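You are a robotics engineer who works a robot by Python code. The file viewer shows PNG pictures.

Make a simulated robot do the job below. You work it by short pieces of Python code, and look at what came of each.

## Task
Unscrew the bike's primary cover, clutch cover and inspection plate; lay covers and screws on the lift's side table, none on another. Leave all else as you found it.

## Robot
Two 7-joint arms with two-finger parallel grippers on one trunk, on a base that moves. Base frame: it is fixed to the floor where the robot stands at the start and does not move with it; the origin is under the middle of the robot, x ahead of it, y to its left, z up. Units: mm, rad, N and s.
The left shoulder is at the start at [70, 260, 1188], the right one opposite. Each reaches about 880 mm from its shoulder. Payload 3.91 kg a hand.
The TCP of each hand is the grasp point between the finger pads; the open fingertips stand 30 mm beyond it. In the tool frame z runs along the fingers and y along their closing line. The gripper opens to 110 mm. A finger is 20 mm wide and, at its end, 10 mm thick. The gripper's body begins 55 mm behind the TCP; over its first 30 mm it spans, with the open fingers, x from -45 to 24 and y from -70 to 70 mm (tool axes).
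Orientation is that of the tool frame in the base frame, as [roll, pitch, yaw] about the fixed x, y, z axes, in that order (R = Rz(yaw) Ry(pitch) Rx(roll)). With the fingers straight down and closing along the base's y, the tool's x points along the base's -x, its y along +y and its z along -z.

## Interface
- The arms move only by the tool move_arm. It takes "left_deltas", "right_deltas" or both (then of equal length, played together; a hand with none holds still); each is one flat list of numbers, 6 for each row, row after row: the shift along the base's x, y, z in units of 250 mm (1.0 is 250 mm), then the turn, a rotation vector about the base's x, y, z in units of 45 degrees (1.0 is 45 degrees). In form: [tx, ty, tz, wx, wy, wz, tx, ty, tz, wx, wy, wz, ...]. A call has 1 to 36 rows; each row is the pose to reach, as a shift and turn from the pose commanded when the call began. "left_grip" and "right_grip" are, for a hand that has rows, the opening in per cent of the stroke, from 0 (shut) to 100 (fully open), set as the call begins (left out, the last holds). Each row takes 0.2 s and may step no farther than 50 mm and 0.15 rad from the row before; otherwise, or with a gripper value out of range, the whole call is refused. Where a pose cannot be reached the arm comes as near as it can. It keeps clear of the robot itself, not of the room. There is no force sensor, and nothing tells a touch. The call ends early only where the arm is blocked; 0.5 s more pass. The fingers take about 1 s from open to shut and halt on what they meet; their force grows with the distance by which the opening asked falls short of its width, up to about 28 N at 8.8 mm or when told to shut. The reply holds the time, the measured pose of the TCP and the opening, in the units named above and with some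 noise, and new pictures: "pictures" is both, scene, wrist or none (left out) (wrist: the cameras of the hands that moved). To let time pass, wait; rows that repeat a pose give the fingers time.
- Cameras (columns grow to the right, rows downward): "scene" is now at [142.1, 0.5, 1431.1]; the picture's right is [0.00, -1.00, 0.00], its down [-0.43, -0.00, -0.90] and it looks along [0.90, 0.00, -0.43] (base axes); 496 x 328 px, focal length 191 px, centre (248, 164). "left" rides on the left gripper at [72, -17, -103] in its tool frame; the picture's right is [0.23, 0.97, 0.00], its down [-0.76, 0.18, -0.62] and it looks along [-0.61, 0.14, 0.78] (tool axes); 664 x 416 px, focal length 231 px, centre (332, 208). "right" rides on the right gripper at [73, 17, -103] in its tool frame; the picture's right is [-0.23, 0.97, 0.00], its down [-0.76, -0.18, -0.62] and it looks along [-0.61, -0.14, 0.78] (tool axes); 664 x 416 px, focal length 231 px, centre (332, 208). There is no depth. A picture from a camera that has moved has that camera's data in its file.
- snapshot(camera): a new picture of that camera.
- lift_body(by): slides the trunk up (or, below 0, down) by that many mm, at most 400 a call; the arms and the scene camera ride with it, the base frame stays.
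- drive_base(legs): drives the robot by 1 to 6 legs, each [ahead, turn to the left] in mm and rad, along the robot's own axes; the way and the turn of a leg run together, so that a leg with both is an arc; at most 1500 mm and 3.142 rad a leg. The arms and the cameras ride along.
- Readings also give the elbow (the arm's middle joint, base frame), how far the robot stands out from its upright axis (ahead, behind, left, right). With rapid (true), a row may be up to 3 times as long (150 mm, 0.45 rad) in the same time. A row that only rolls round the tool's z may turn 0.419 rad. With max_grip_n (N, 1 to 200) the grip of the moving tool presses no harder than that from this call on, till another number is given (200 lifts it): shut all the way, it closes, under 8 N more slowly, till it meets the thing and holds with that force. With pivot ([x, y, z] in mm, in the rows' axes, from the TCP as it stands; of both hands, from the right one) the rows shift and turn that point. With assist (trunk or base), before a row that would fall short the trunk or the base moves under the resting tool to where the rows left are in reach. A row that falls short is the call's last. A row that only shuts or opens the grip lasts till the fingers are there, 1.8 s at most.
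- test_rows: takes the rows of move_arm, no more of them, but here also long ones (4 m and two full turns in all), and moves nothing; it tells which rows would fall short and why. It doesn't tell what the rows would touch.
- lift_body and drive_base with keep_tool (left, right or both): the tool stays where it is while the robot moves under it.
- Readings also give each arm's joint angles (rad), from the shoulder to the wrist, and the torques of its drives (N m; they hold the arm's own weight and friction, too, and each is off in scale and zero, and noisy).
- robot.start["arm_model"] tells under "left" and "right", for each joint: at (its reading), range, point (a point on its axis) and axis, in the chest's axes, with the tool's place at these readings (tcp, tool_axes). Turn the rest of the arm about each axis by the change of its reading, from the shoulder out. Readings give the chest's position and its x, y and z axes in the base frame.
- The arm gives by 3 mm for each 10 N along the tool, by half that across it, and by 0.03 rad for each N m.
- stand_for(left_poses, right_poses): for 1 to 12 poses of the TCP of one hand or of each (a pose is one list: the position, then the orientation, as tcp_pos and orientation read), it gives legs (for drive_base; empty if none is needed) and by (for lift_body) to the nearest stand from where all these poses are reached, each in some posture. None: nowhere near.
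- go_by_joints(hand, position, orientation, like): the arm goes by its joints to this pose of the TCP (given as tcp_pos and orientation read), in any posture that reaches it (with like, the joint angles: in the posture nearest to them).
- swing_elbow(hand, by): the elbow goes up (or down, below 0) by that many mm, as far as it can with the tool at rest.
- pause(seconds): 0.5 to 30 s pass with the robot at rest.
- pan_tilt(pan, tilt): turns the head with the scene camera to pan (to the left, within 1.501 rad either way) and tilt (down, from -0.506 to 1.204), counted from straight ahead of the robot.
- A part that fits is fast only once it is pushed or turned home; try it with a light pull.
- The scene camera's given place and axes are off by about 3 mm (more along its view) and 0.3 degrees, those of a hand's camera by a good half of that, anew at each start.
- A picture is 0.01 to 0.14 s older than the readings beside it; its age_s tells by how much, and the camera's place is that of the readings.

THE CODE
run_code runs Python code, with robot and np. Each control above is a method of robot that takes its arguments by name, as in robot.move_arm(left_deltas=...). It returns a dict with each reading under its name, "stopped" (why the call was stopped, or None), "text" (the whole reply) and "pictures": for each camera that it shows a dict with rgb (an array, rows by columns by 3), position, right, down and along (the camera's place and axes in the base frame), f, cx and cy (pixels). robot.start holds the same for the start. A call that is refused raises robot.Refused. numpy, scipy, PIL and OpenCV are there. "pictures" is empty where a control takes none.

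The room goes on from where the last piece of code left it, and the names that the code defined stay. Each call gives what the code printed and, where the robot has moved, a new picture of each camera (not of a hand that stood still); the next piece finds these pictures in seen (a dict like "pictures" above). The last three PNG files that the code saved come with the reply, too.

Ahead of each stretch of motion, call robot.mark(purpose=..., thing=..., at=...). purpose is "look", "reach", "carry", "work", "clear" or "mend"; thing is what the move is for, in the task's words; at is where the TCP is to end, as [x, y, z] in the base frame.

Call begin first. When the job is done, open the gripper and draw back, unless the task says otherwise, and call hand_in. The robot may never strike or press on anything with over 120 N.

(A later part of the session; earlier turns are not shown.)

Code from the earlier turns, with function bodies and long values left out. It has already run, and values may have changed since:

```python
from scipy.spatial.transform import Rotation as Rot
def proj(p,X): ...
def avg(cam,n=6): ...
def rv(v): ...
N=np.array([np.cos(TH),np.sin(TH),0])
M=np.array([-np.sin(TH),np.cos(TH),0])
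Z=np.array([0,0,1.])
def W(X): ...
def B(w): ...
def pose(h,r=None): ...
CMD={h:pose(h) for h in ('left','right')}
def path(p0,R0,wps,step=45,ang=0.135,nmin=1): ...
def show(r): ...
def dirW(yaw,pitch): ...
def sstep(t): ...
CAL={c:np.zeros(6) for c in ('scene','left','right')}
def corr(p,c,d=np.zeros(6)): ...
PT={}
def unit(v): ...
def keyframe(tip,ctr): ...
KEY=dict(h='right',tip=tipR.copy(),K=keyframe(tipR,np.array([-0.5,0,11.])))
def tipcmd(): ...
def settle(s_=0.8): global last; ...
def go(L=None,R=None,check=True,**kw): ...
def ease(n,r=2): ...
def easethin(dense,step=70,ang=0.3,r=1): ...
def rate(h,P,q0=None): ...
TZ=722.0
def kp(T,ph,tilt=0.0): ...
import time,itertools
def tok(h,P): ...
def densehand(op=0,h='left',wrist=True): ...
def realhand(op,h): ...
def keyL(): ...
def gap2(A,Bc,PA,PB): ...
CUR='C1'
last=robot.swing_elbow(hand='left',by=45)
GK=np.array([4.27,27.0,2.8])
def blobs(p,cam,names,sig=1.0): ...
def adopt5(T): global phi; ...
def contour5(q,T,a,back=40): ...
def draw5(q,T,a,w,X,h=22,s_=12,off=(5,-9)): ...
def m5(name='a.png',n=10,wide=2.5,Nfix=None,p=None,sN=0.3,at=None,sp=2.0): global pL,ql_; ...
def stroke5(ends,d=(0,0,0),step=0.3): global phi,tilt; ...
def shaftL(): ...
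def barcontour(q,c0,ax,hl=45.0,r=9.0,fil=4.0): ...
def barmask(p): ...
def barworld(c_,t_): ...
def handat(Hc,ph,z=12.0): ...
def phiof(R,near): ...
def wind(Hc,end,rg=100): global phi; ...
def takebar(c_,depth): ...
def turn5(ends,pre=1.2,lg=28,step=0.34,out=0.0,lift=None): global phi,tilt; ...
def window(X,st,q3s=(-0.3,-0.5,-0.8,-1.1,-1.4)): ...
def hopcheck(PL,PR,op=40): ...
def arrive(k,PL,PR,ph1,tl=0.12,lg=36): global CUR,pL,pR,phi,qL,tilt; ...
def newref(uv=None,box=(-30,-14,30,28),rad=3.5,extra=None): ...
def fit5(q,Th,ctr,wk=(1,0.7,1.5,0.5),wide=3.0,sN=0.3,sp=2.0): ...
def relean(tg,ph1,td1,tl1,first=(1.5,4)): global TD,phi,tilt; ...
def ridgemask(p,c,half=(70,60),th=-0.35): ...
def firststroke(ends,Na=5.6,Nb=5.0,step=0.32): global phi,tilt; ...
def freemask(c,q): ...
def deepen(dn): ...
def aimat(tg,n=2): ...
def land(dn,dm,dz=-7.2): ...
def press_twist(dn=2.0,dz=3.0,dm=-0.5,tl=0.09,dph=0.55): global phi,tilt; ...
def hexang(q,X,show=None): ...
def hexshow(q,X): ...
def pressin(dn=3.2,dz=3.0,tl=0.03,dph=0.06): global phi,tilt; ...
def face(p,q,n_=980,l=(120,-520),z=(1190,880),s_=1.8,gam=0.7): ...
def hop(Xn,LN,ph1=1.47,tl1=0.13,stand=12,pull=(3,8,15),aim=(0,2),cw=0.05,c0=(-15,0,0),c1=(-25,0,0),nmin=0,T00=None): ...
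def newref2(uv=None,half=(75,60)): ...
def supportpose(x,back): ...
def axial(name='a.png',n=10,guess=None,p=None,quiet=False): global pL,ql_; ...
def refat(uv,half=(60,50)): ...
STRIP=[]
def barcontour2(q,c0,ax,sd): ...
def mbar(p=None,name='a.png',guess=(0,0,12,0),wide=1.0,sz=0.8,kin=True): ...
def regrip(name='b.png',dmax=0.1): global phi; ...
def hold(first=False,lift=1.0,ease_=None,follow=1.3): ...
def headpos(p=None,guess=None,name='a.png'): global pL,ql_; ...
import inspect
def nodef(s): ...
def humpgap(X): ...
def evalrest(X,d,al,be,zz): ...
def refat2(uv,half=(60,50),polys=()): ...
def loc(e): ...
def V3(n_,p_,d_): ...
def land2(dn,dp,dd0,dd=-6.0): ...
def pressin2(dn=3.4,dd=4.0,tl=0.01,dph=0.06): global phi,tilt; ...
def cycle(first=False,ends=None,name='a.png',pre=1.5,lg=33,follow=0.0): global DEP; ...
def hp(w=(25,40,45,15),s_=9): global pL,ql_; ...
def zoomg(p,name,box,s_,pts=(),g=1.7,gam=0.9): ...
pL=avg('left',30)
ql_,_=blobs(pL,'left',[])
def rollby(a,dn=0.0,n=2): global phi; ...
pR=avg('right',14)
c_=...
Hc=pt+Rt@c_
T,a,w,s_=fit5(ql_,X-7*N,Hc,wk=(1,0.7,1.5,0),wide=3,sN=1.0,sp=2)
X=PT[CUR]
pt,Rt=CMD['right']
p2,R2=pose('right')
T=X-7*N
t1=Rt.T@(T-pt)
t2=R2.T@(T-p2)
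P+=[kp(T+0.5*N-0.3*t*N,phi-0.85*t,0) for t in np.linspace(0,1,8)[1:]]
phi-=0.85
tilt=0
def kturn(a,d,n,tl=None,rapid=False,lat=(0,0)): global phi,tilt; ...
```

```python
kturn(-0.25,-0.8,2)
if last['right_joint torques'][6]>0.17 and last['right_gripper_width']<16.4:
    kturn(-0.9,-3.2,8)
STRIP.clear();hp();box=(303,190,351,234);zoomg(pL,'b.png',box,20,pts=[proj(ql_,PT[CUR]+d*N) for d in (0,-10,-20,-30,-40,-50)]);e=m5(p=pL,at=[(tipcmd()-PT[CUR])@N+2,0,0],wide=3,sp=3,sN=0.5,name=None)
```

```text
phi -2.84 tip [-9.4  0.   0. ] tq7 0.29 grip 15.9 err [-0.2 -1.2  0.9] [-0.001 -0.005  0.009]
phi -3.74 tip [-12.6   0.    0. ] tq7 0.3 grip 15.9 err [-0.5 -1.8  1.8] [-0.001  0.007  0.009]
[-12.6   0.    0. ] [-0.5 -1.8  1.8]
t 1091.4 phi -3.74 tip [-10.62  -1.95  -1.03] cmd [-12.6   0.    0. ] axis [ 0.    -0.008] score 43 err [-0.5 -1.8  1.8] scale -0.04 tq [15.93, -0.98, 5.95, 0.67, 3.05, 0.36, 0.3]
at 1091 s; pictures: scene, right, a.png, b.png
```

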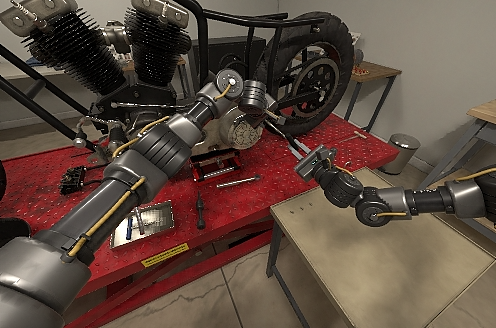

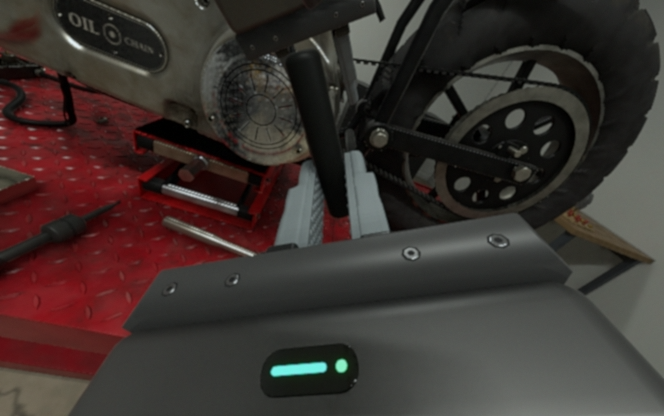

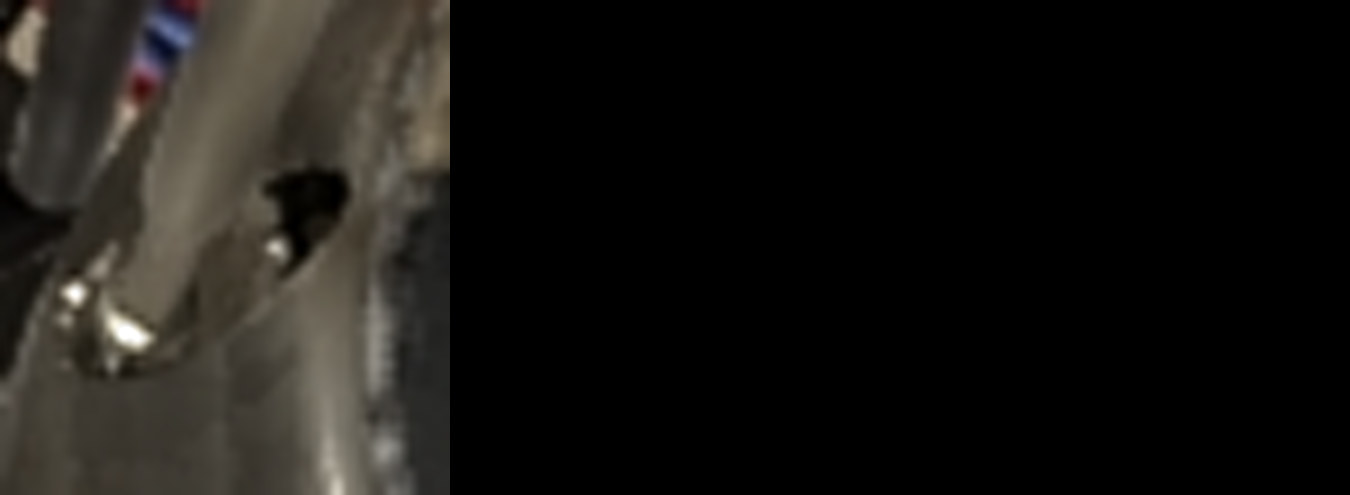

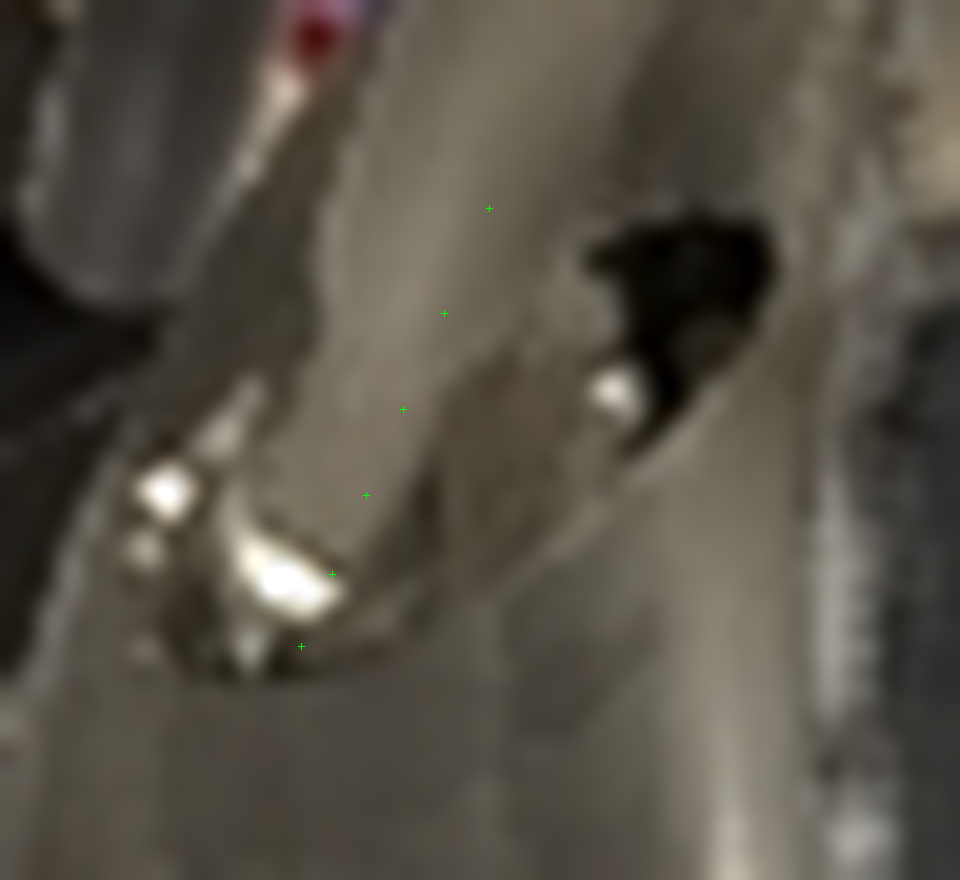

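```python
robot.mark(purpose='work',thing='primary cover screw: draw it out on the key with a twist',at=[float(x) for x in CMD['right'][0]-12*N])
TD=unit(Z+0.4*M)
def look7(d=2):
    hp();box=(303,190,351,234);zoomg(pL,'b.png',box,20,pts=[proj(ql_,PT[CUR]+d*N) for d in (0,-10,-20,-30,-40,-50)]);return m5(p=pL,at=[(tipcmd()-PT[CUR])@N+d,0,0],wide=4,sp=4,sN=0.5,name=None)
kturn(0.3,0.2,2,lat=(0.8,0.3));kturn(2.4,-4.0,9,tl=0.04,rapid=True);e=look7(1)
```

```text
phi -3.44 tip [-12.4   0.8   0.3] tq7 0.25 grip 15.9 err [ 0.8 -1.3  1.7] [-0.002  0.002  0.01 ]
phi -1.04 tip [-16.4   0.8   0.3] tq7 0.27 grip 15.9 err [-1.  -0.3  1.1] [-0.001 -0.008 -0.009]
[-16.4   0.8   0.3] [-1.  -0.3  1.1]
t 1095.6 phi -1.04 tip [-15.46   0.22  -0.03] cmd [-16.4   0.8   0.3] axis [0.021 0.032] score 34 err [-1.  -0.3  1.1] scale -0.01 tq [15.9, 0.8, 6.58, 2.44, 2.46, 0.57, 0.27]
at 1096 s; pictures: scene, right, a.png, b.png
```

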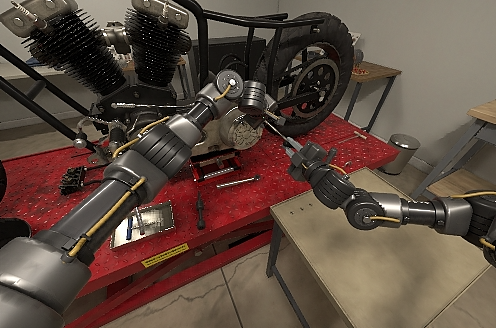

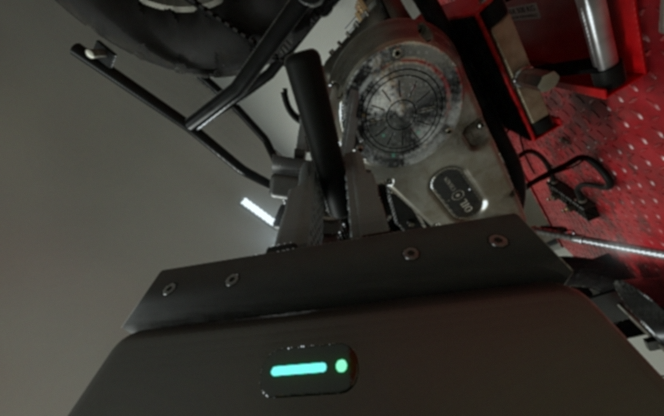

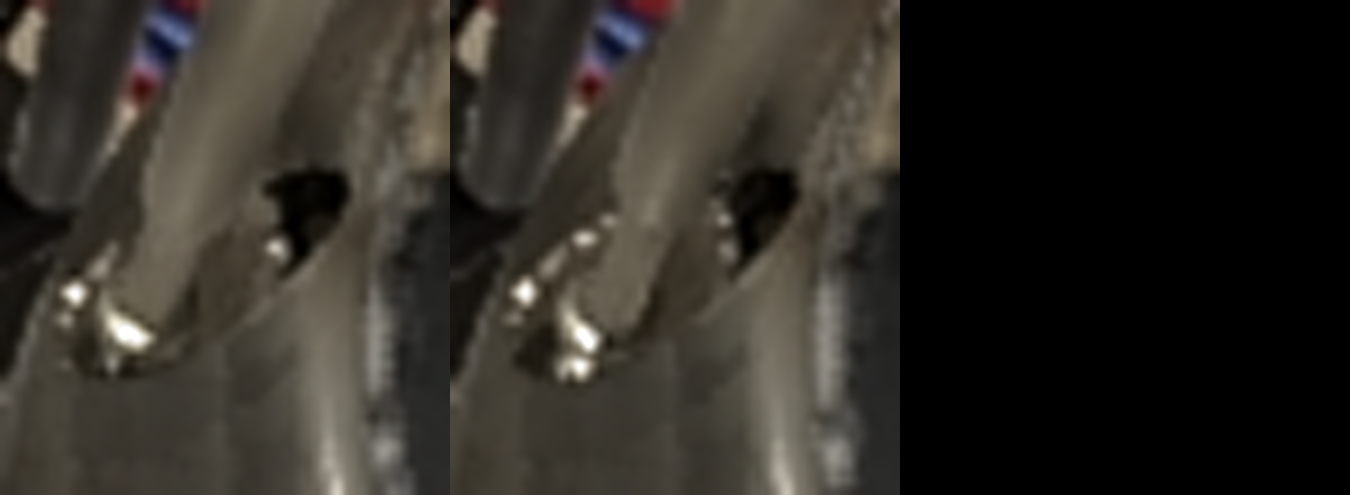

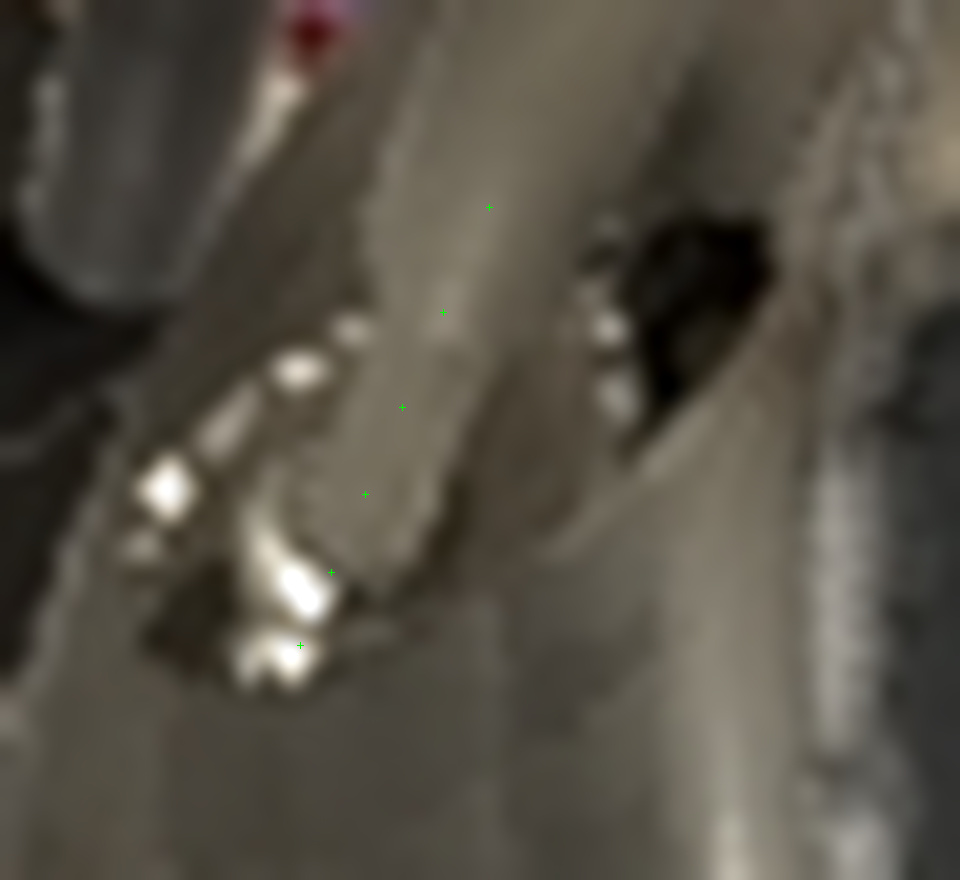

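```python
kturn(0.25,3.0,3,tl=0.02,lat=(-0.5,0.5));e=look7(1)
kturn(0.2,0.0,2,tl=0.02,lat=(-2.2,2.0));e=look7(1)
```

```text
phi -0.79 tip [-13.4   0.3   0.8] tq7 0.23 grip 15.9 err [-0.8 -1.1 -0.9] [-0.002 -0.007 -0.013]
[-13.4   0.3   0.8] [-0.8 -1.1 -0.9]
t 1097.2 phi -0.79 tip [-12.43  -0.36   0.92] cmd [-13.4   0.3   0.8] axis [0.014 0.015] score 43 err [-0.8 -1.1 -0.9] scale -0.02 tq [15.43, -0.06, 6.65, 2.02, 2.74, 0.57, 0.23]
phi -0.59 tip [-13.4  -1.9   2.8] tq7 0.24 grip 15.9 err [ 0.3 -2.1  0.5] [ 0.002 -0.003 -0.009]
[-13.4  -1.9   2.8] [ 0.3 -2.1  0.5]
t 1098.6 phi -0.59 tip [-12.38  -1.79   2.28] cmd [-13.4  -1.9   2.8] axis [0.016 0.013] score 35 err [ 0.3 -2.1  0.5] scale -0.05 tq [15.6, -0.18, 6.86, 1.95, 2.99, 0.47, 0.24]
at 1099 s; pictures: scene, right, a.png, b.png
```

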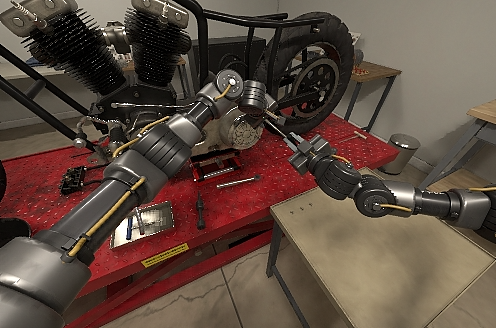

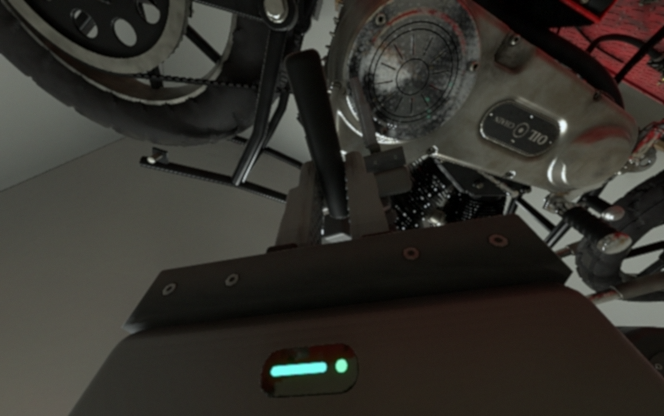

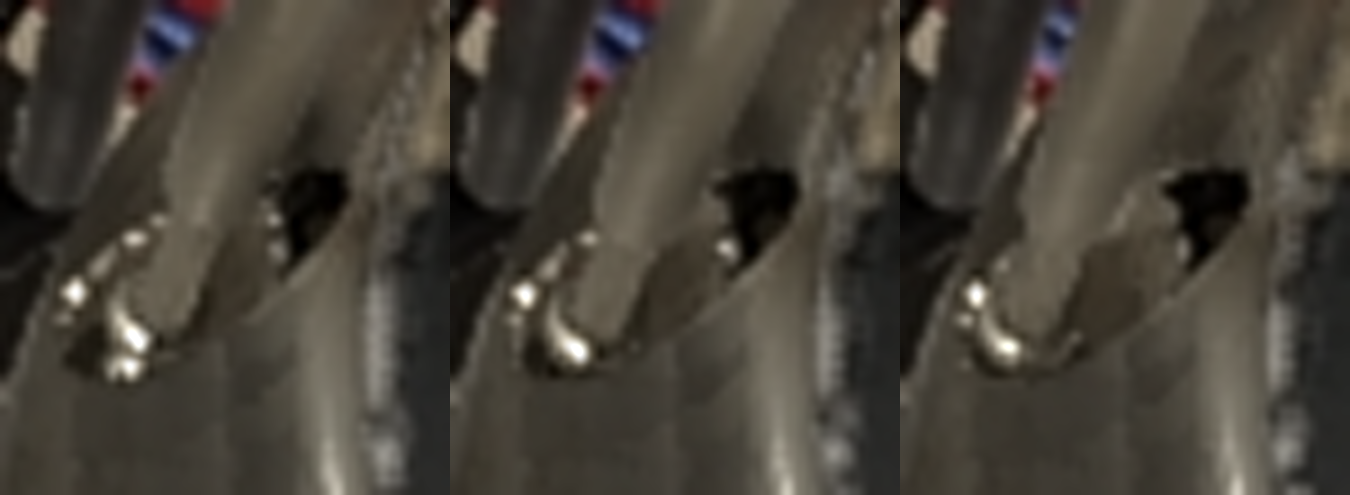

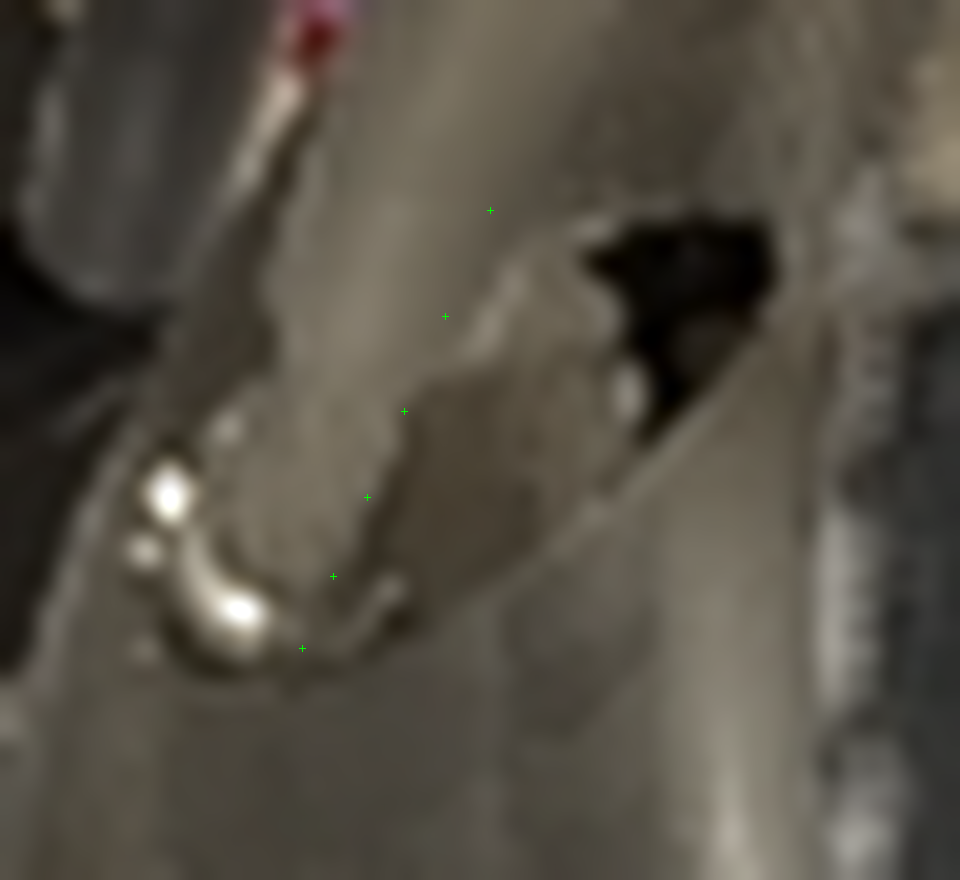

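```python
kturn(1.2,-5.0,6,tl=0.04,rapid=True,lat=(0,0.3));e=look7(1)
```

```text
phi 0.61 tip [-18.4  -1.9   3.1] tq7 0.25 grip 15.9 err [ 1.3 -1.7  0.2] [-0.002  0.009 -0.009]
[-18.4  -1.9   3.1] [ 1.3 -1.7  0.2]
t 1100.7 phi 0.61 tip [-17.36  -2.73   2.52] cmd [-18.4  -1.9   3.1] axis [0.015 0.033] score 34 err [ 1.3 -1.7  0.2] scale -0.02 tq [14.84, 1.17, 6.93, 2.08, 3.38, 0.44, 0.25]
at 1101 s; pictures: scene, right, a.png, b.png
```

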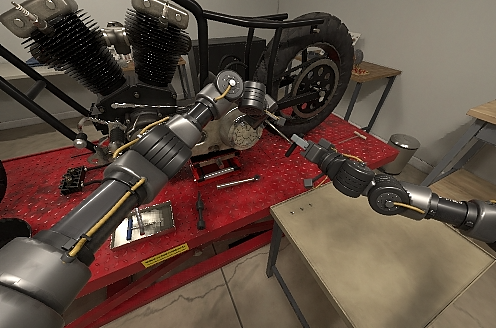

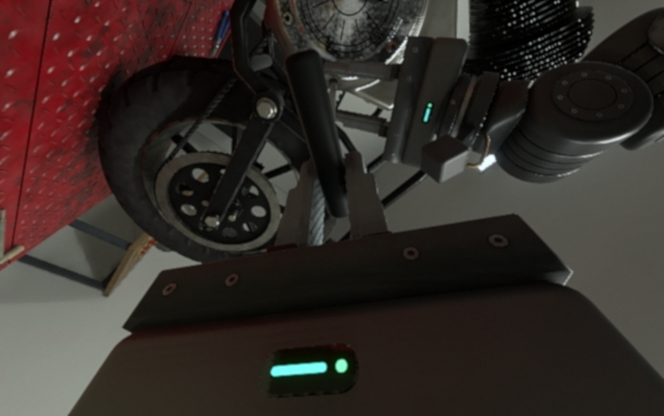

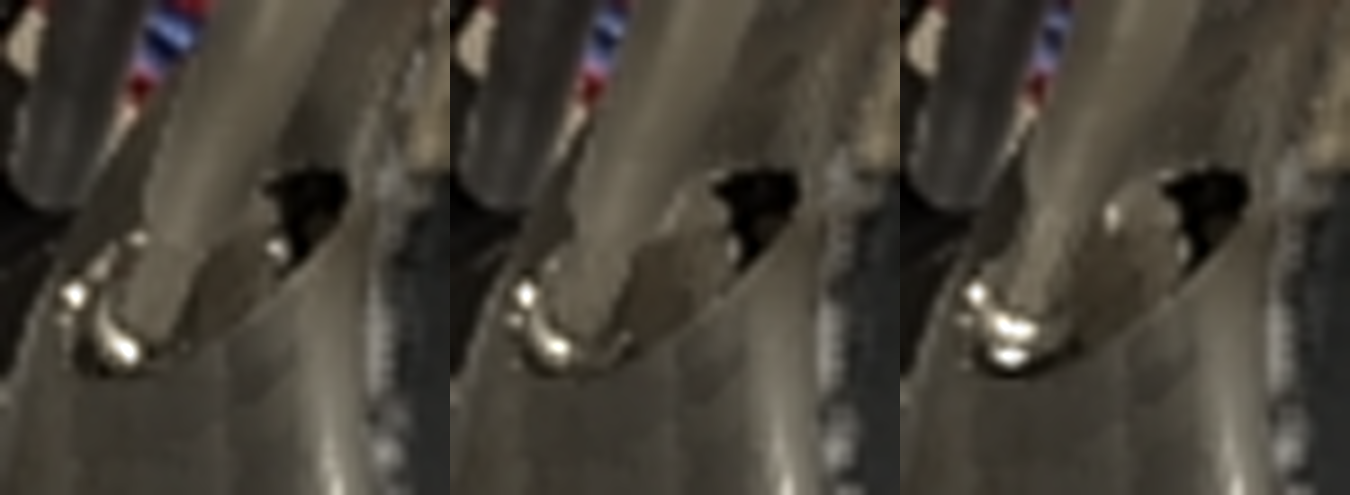

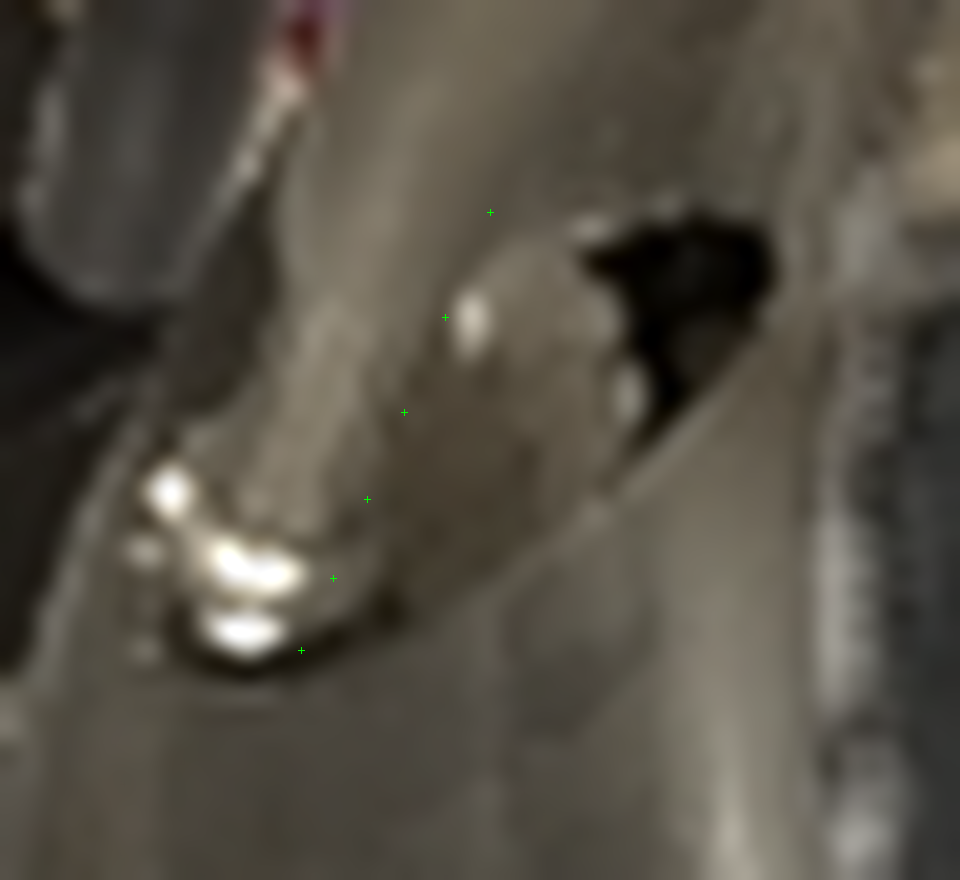

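```python
kturn(0.7,-6.0,5,tl=0.08,rapid=True,lat=(0.3,0.3));e=look7(1)
```

```text
phi 1.31 tip [-24.4  -1.6   3.4] tq7 0.28 grip 15.9 err [ 0.8 -1.8  1.3] [-0.002  0.013 -0.002]
[-24.4  -1.6   3.4] [ 0.8 -1.8  1.3]
t 1102.5 phi 1.31 tip [-23.42  -1.96   1.79] cmd [-24.4  -1.6   3.4] axis [0.035 0.064] score 29 err [ 0.8 -1.8  1.3] scale -0.11 tq [14.54, 2.22, 7.17, 2.6, 3.48, 0.55, 0.28]
at 1103 s; pictures: scene, right, a.png, b.png
```

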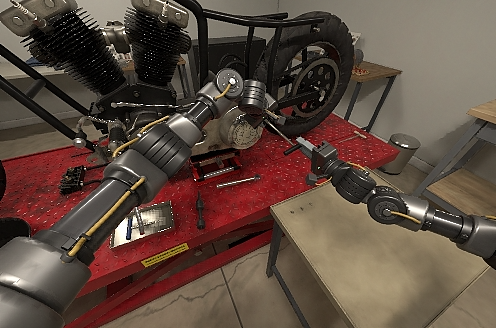

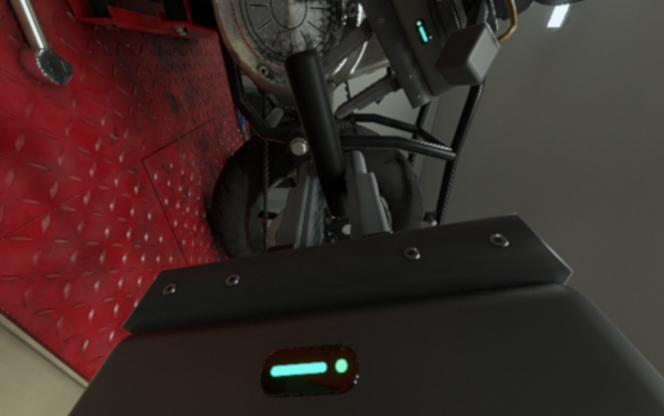

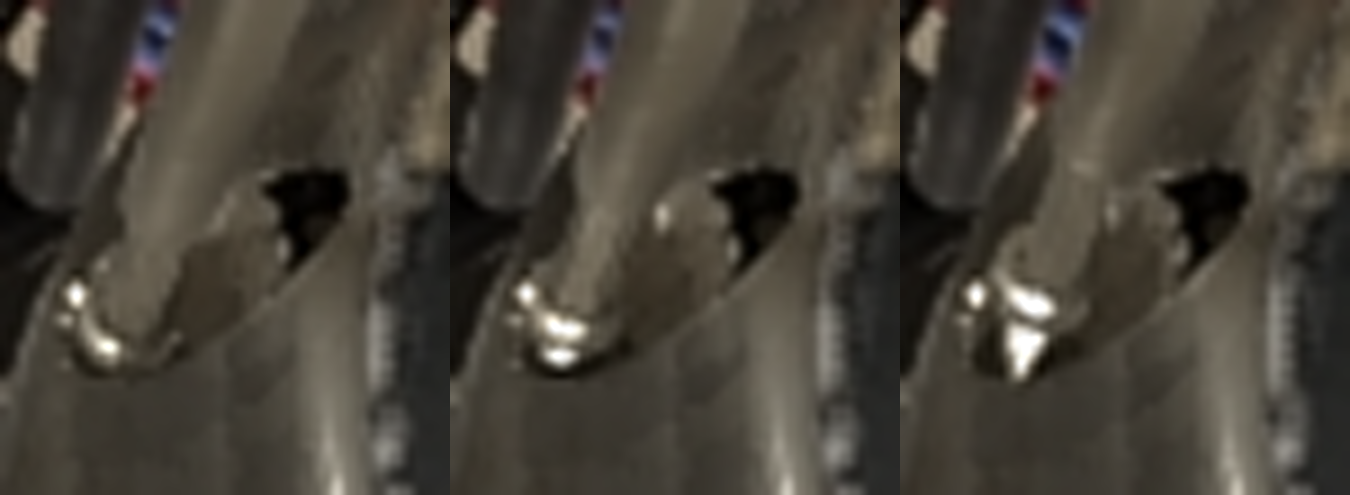

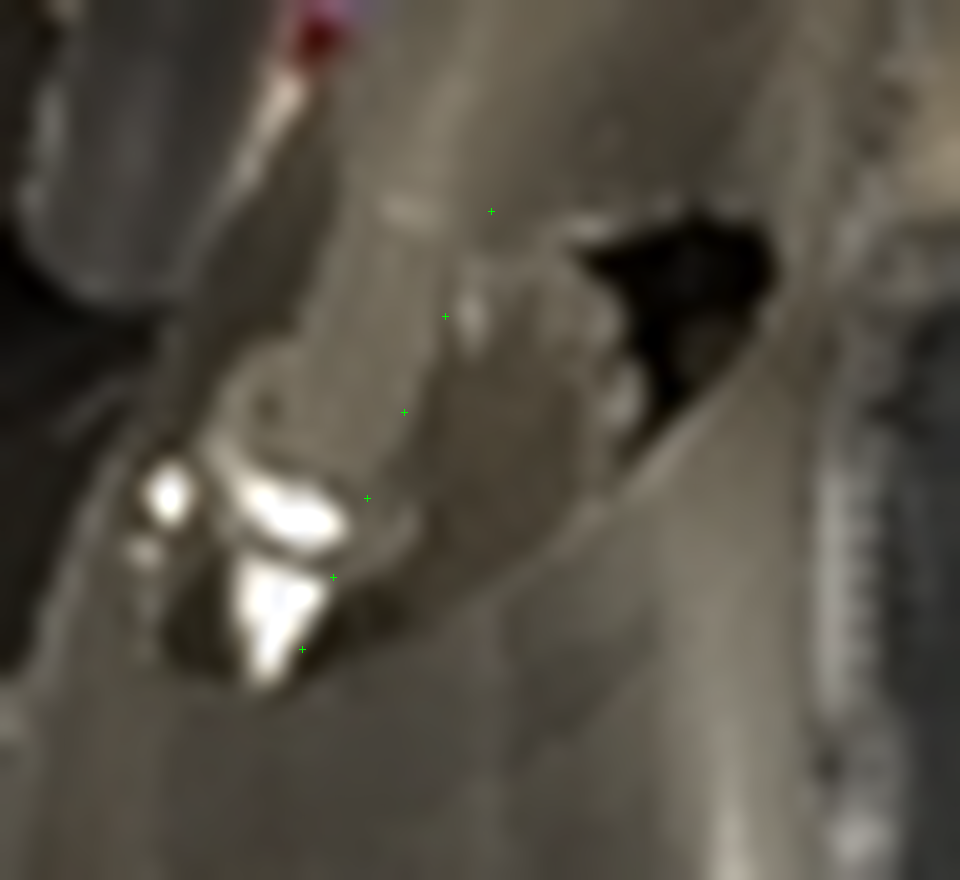

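```python
kturn(0.0,-8.0,4,tl=0.14,lat=(-0.6,0.3));e=look7(1)
```

```text
phi 1.31 tip [-32.4  -2.2   3.7] tq7 0.3 grip 15.9 err [ 0.9 -2.3  1.7] [-0.006  0.01   0.003]
weak match 0.8483867475492407
[-32.4  -2.2   3.7] [ 0.9 -2.3  1.7]
weak match 0.8483867475492407
t 1104.4 phi 1.31 tip [-31.41  -1.77   2.69] cmd [-32.4  -2.2   3.7] axis [0.061 0.121] score 33 err [ 0.9 -2.3  1.7] scale -0.05 tq [14.91, 3.37, 6.91, 3.26, 3.44, 0.54, 0.3]
at 1104 s; pictures: scene, right, a.png, b.png
```

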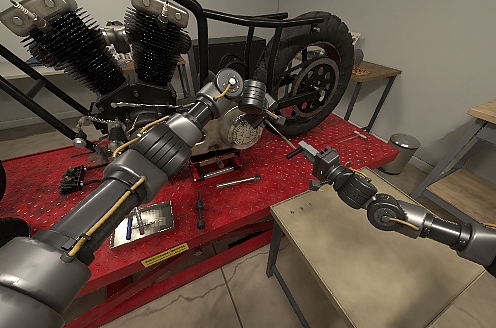

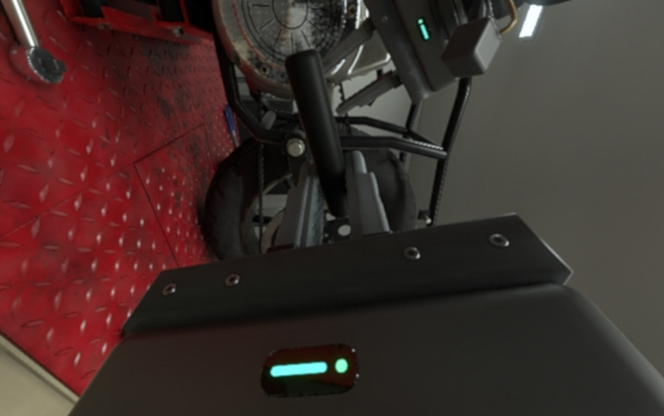

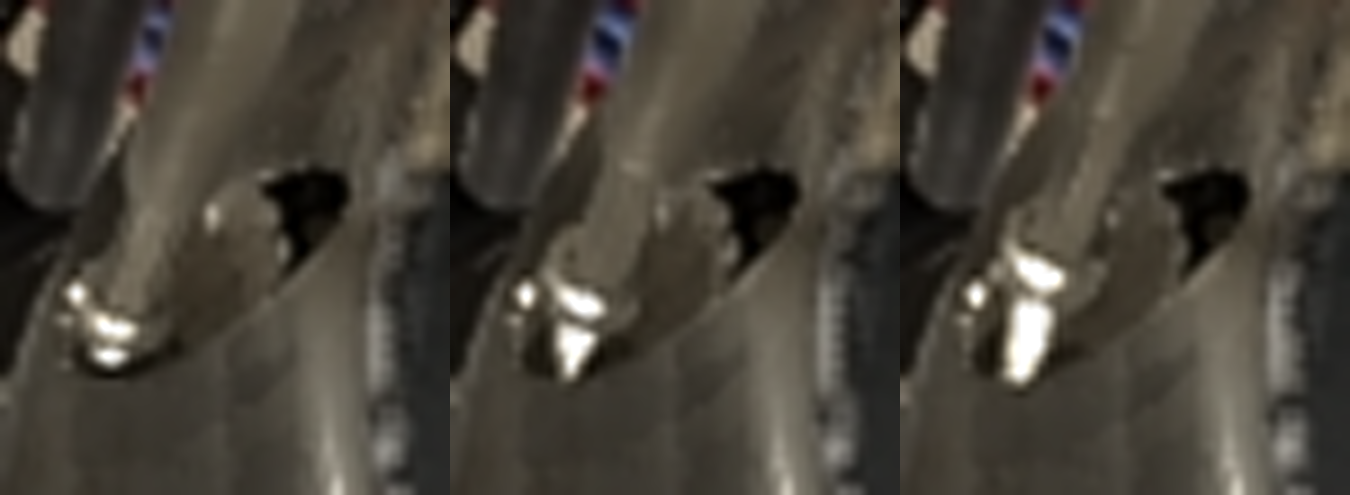

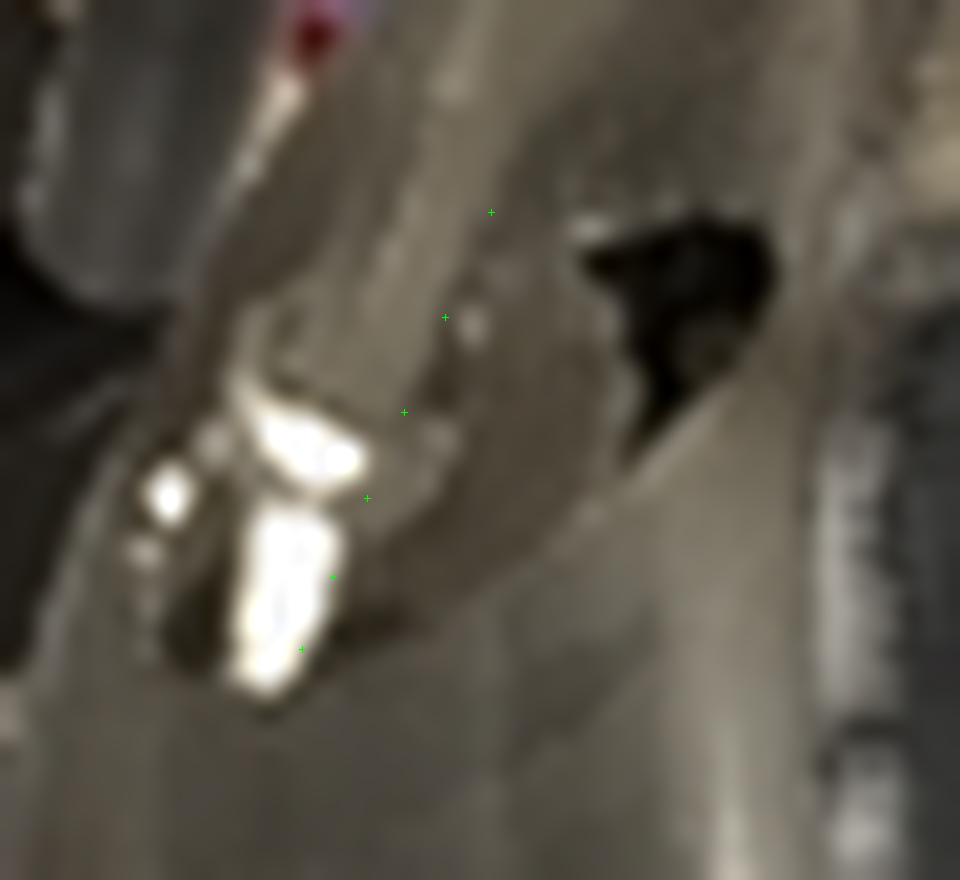

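```python
kturn(0.0,-10.0,4,tl=0.18,lat=(-0.8,0.3));e=look7(1)
```

```text
phi 1.31 tip [-42.4  -3.    4. ] tq7 0.3 grip 15.9 err [ 0.4 -1.5  0.6] [-0.     0.013 -0.003]
weak match 0.8478365152355809
[-42.4  -3.    4. ] [ 0.4 -1.5  0.6]
weak match 0.8478365152355809
t 1106.1 phi 1.31 tip [-41.48  -3.46   1.46] cmd [-42.4  -3.    4. ] axis [0.072 0.152] score 36 err [ 0.4 -1.5  0.6] scale -0.10 tq [14.68, 3.25, 6.59, 3.35, 3.15, 0.55, 0.3]
at 1106 s; pictures: scene, right, a.png, b.png
```

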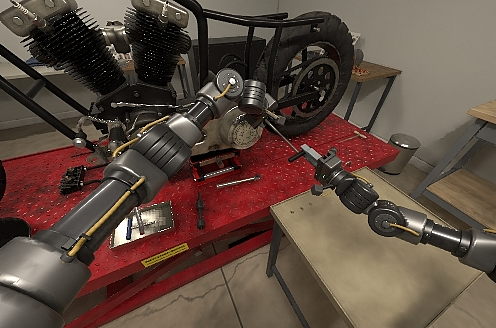

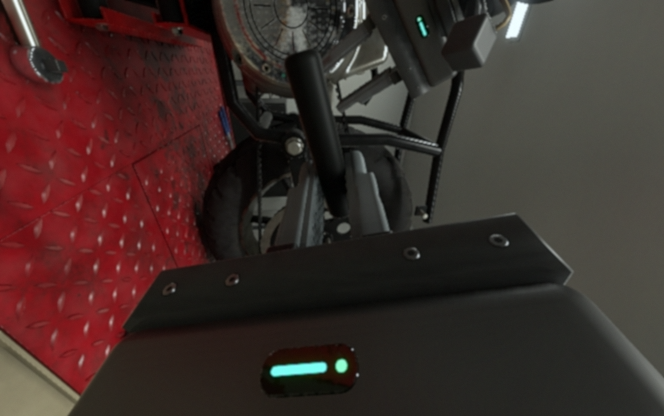

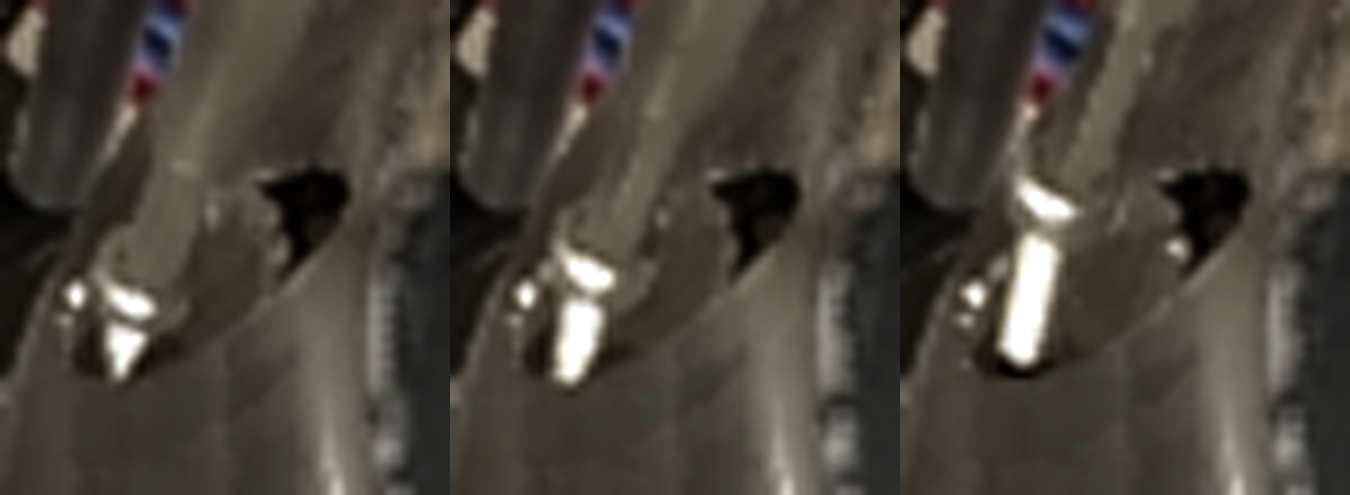

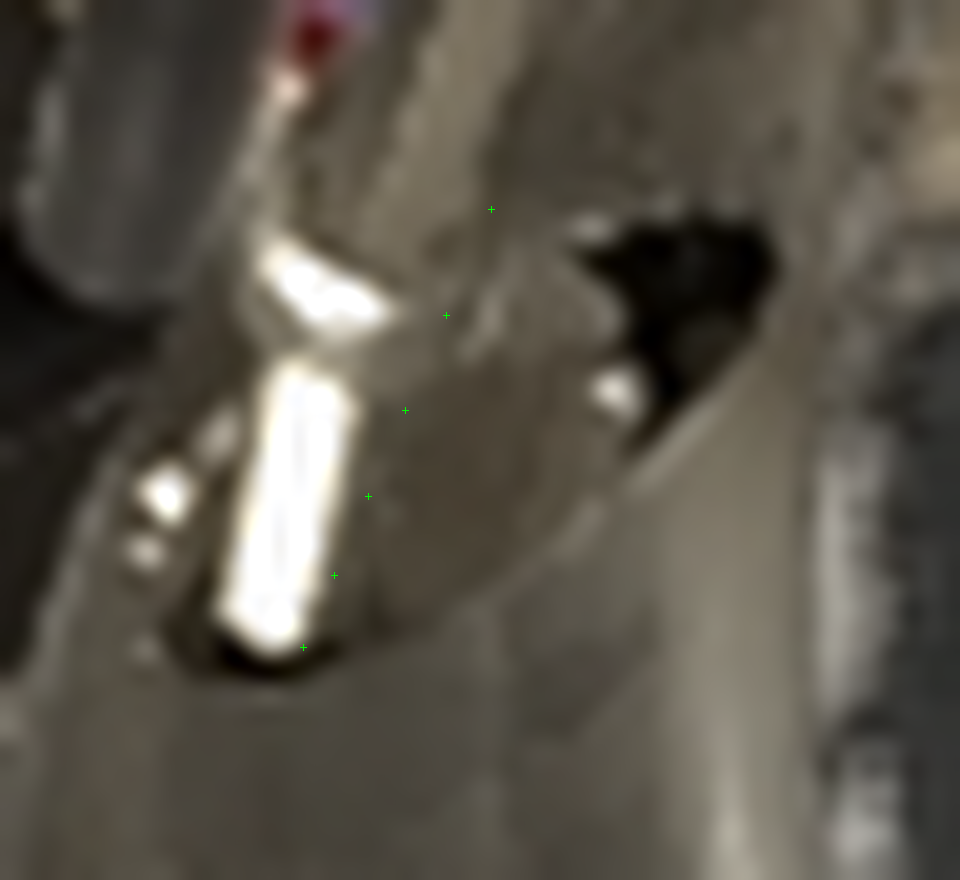

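```python
SL=32.0
def keyframeR(a,ph):
    x=unit(-Z+a*(a@Z));return np.stack([x,np.cross(a,x),a],1)@rv(Z*ph)@KEY['K'].T
def keypose(T,a,ph): R=keyframeR(a,ph);return T-R@KEY['tip'],R
def plan_keytable(sl,yaws=(-50,-35,-20,0),pitch=35,dphs=(0,-0.5,-1.0),out=70,side=np.zeros(3),hov=14,verbose=4):
    p0,R0=CMD['right'];T0=tipcmd();a0=R0@KEY['K'][:,2];ph0=phi;res=[];w0=W(a0);y0=np.degrees(np.arctan2(w0[1],w0[0]));pt0=-np.degrees(np.arcsin(w0[2]))
    for yaw,dph in itertools.product(yaws,dphs):
        a1=B(dirW(yaw,pitch));E=B([sl[0],sl[1],TZ+2.5]);T1=E-SL*a1+hov*Z;Ta=T0-out*a0+side;D=[]
        for t in np.linspace(0,1,30): D.append((T0+(Ta-T0)*t-R0@KEY['tip'],R0))
        c0=Ta-70*a0;c1=T1+B([20,20,130])
        for t in np.linspace(0,1,120)[1:]:
            T=(1-t)**3*Ta+3*t*(1-t)**2*c0+3*t*t*(1-t)*c1+t**3*T1;u=sstep(t);v=sstep(np.clip((t-0.45)/0.55,0,1))
            D.append(keypose(T,B(dirW(y0+(yaw-y0)*u,pt0+(pitch-pt0)*v)),ph0+dph*u))
        P=[D[1],D[4],D[9]]+easethin(D[9:],step=40,ang=0.12,r=2)
        if not tok('right',P): continue
        a=rate('right',P);low=min(W(p+realhand(16,'right')@R.T)[:,2].min() for p,R in P)-TZ
        res.append((a['travel']+2*a['maxstep']-3*min(a['marg'],0.3),P,a,yaw,dph,round(low),a1,T1))
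    res.sort(key=lambda t:t[0])
    for r_ in res[:verbose]: print(r_[2:6])
    return res
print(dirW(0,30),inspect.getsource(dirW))
res=plan_keytable((680,-670),side=B([0,-3,1]))
P=res[0][1];KS=np.array([KEY['ctr']+(KEY['tip']-KEY['ctr'])*t for t in np.linspace(0,1.14,80)])
print([round(humpgap(W(p+KS[-8:]@R.T)).min()) for p,R in P[:10]],gap2(densehand(36,'left'),KS,[CMD['left']],P[:10]))
print([W(p+R@KEY['tip']).round() for p,R in P[::3]])
```

```text
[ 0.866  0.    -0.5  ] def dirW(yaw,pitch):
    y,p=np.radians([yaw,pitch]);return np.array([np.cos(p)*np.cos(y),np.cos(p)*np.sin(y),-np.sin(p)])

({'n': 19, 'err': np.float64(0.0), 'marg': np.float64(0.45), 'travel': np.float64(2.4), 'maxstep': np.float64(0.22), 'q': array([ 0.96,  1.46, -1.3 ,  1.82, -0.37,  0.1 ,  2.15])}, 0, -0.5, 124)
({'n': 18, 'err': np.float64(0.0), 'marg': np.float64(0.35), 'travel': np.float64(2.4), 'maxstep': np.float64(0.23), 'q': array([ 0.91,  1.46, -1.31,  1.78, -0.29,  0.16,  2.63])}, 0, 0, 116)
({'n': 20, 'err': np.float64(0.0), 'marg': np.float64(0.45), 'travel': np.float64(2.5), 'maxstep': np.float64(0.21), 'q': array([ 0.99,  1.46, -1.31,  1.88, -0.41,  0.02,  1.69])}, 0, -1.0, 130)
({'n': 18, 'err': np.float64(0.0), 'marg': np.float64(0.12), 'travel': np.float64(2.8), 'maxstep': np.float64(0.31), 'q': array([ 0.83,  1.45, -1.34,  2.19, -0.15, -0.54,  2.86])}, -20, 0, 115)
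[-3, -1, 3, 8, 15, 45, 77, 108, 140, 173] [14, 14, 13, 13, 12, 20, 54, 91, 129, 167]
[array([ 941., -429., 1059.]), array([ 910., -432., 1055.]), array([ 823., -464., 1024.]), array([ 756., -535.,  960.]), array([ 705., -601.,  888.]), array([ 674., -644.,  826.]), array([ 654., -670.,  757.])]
at 1106 s; pictures: scene
```

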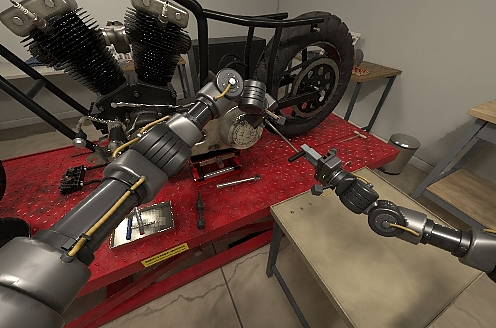

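```python
robot.mark(purpose='carry',thing='primary cover screw, on the key, to the side table',at=[float(x) for x in P[-1][0]])
p0,R0=CMD['right'];a0=R0@KEY['K'][:,2];go(R=[(p0+(-58*a0+B([0,-2.5,2]))*t,R0) for t in ease(6,2)],quiet=True);settle(0.5)
pL=avg('left',12);qL=corr(pL,CAL['left']);u=proj(qL,tipcmd());zoomg(pL,'b.png',(int(u[0])-45,int(u[1])-40,int(u[0])+45,int(u[1])+60),9,pts=[u,proj(qL,tipcmd()+32*a0)],g=1.2)
```

```text
at 1108 s; pictures: scene, right, b.png
```

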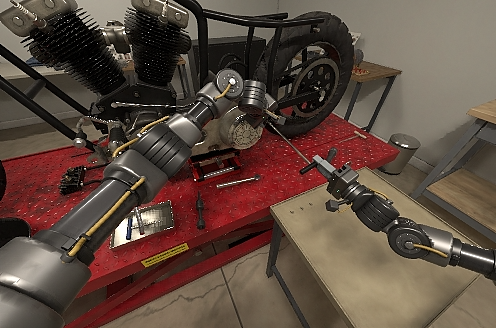

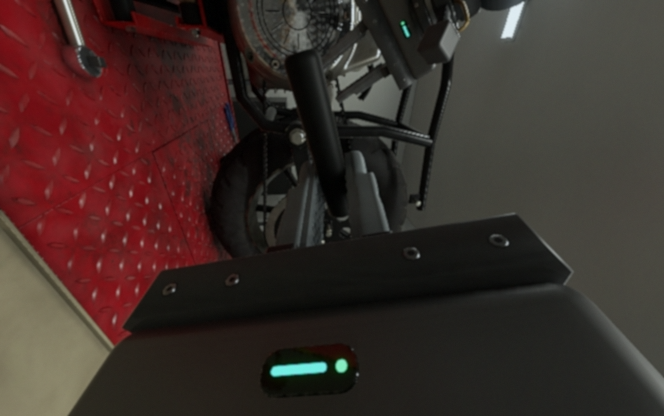

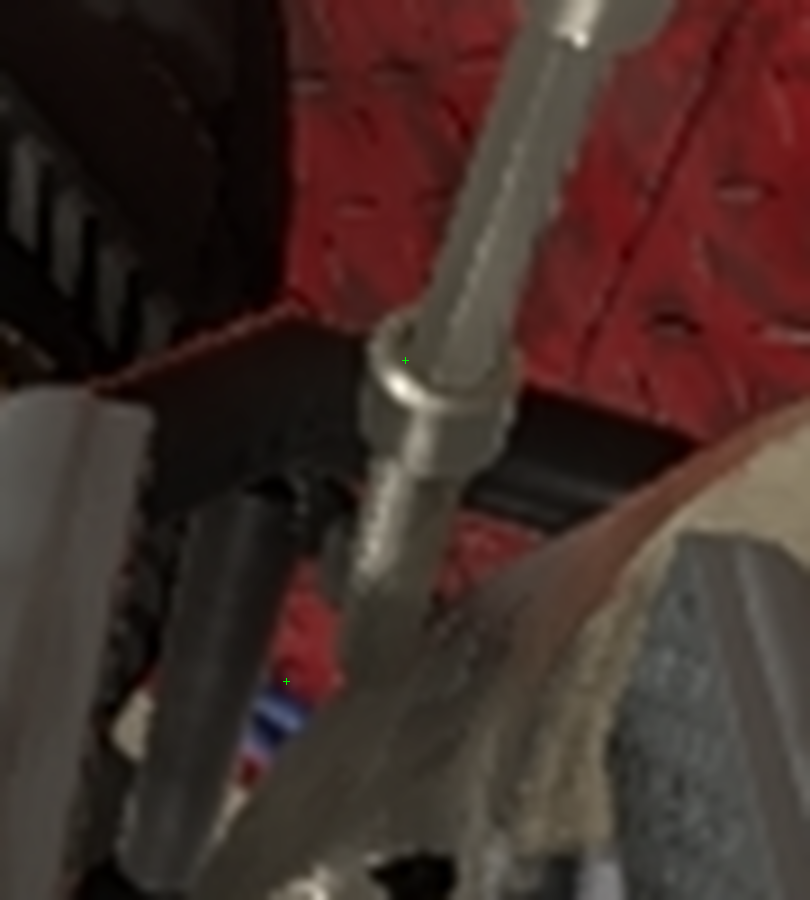

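```python
print(GK)
res=plan_keytable((680,-670),yaws=(0,-10),dphs=(0,-0.3),out=15,hov=12)
_,P,a,yaw,dph,low,a1,T1=res[0];P=P[2:]
go(R=P,quiet=True);phi+=dph;settle(0.5);show(last)
pS=avg('scene',12);qS=corr(pS,CAL['scene']);u=proj(qS,tipcmd());zoomg(pS,'b.png',(int(u[0])-25,int(u[1])-22,int(u[0])+25,int(u[1])+22),16,pts=[u,proj(qS,tipcmd()+32*a1)],g=1.2)
pR=avg('right',12);qR=corr(pR,CAL['right']);u=proj(qR,tipcmd());zoomg(pR,'c.png',(int(u[0])-25,int(u[1])-30,int(u[0])+35,int(u[1])+30),12,pts=[u,proj(qR,tipcmd()+32*a1)],g=1.2)
```

```text
[ 4.27 29.    2.8 ]
({'n': 17, 'err': np.float64(0.0), 'marg': np.float64(0.36), 'travel': np.float64(2.2), 'maxstep': np.float64(0.23), 'q': array([ 0.91,  1.46, -1.32,  1.78, -0.28,  0.16,  2.63])}, 0, 0, 116)
({'n': 17, 'err': np.float64(0.0), 'marg': np.float64(0.44), 'travel': np.float64(2.2), 'maxstep': np.float64(0.23), 'q': array([ 0.94,  1.46, -1.32,  1.8 , -0.34,  0.13,  2.34])}, 0, -0.3, 120)
({'n': 17, 'err': np.float64(0.0), 'marg': np.float64(0.38), 'travel': np.float64(2.3), 'maxstep': np.float64(0.25), 'q': array([ 0.87,  1.48, -1.31,  2.02, -0.25, -0.2 ,  2.48])}, -10, -0.3, 119)
({'n': 17, 'err': np.float64(0.0), 'marg': np.float64(0.23), 'travel': np.float64(2.2), 'maxstep': np.float64(0.24), 'q': array([ 0.83,  1.49, -1.31,  2.01, -0.19, -0.18,  2.75])}, -10, 0, 115)
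t=1112.0 stopped=None
 left W=[ 894.8 -414.5 1068.8] err=[ 0.  -0.  -0.7] rot=[-0.    -0.003  0.001] grip=36.6 q=[ 1.43 -0.08 -0.81  0.8  -1.   -0.84  2.46]
 right W=[ 452.5 -694.4  903. ] err=[-0.8 -2.7  0.3] rot=[ 0.001  0.013 -0.001] grip=15.9 q=[ 0.88  1.46 -1.27  1.78 -0.31  0.16  2.62]
at 1112 s; pictures: scene, right, b.png, c.png
```

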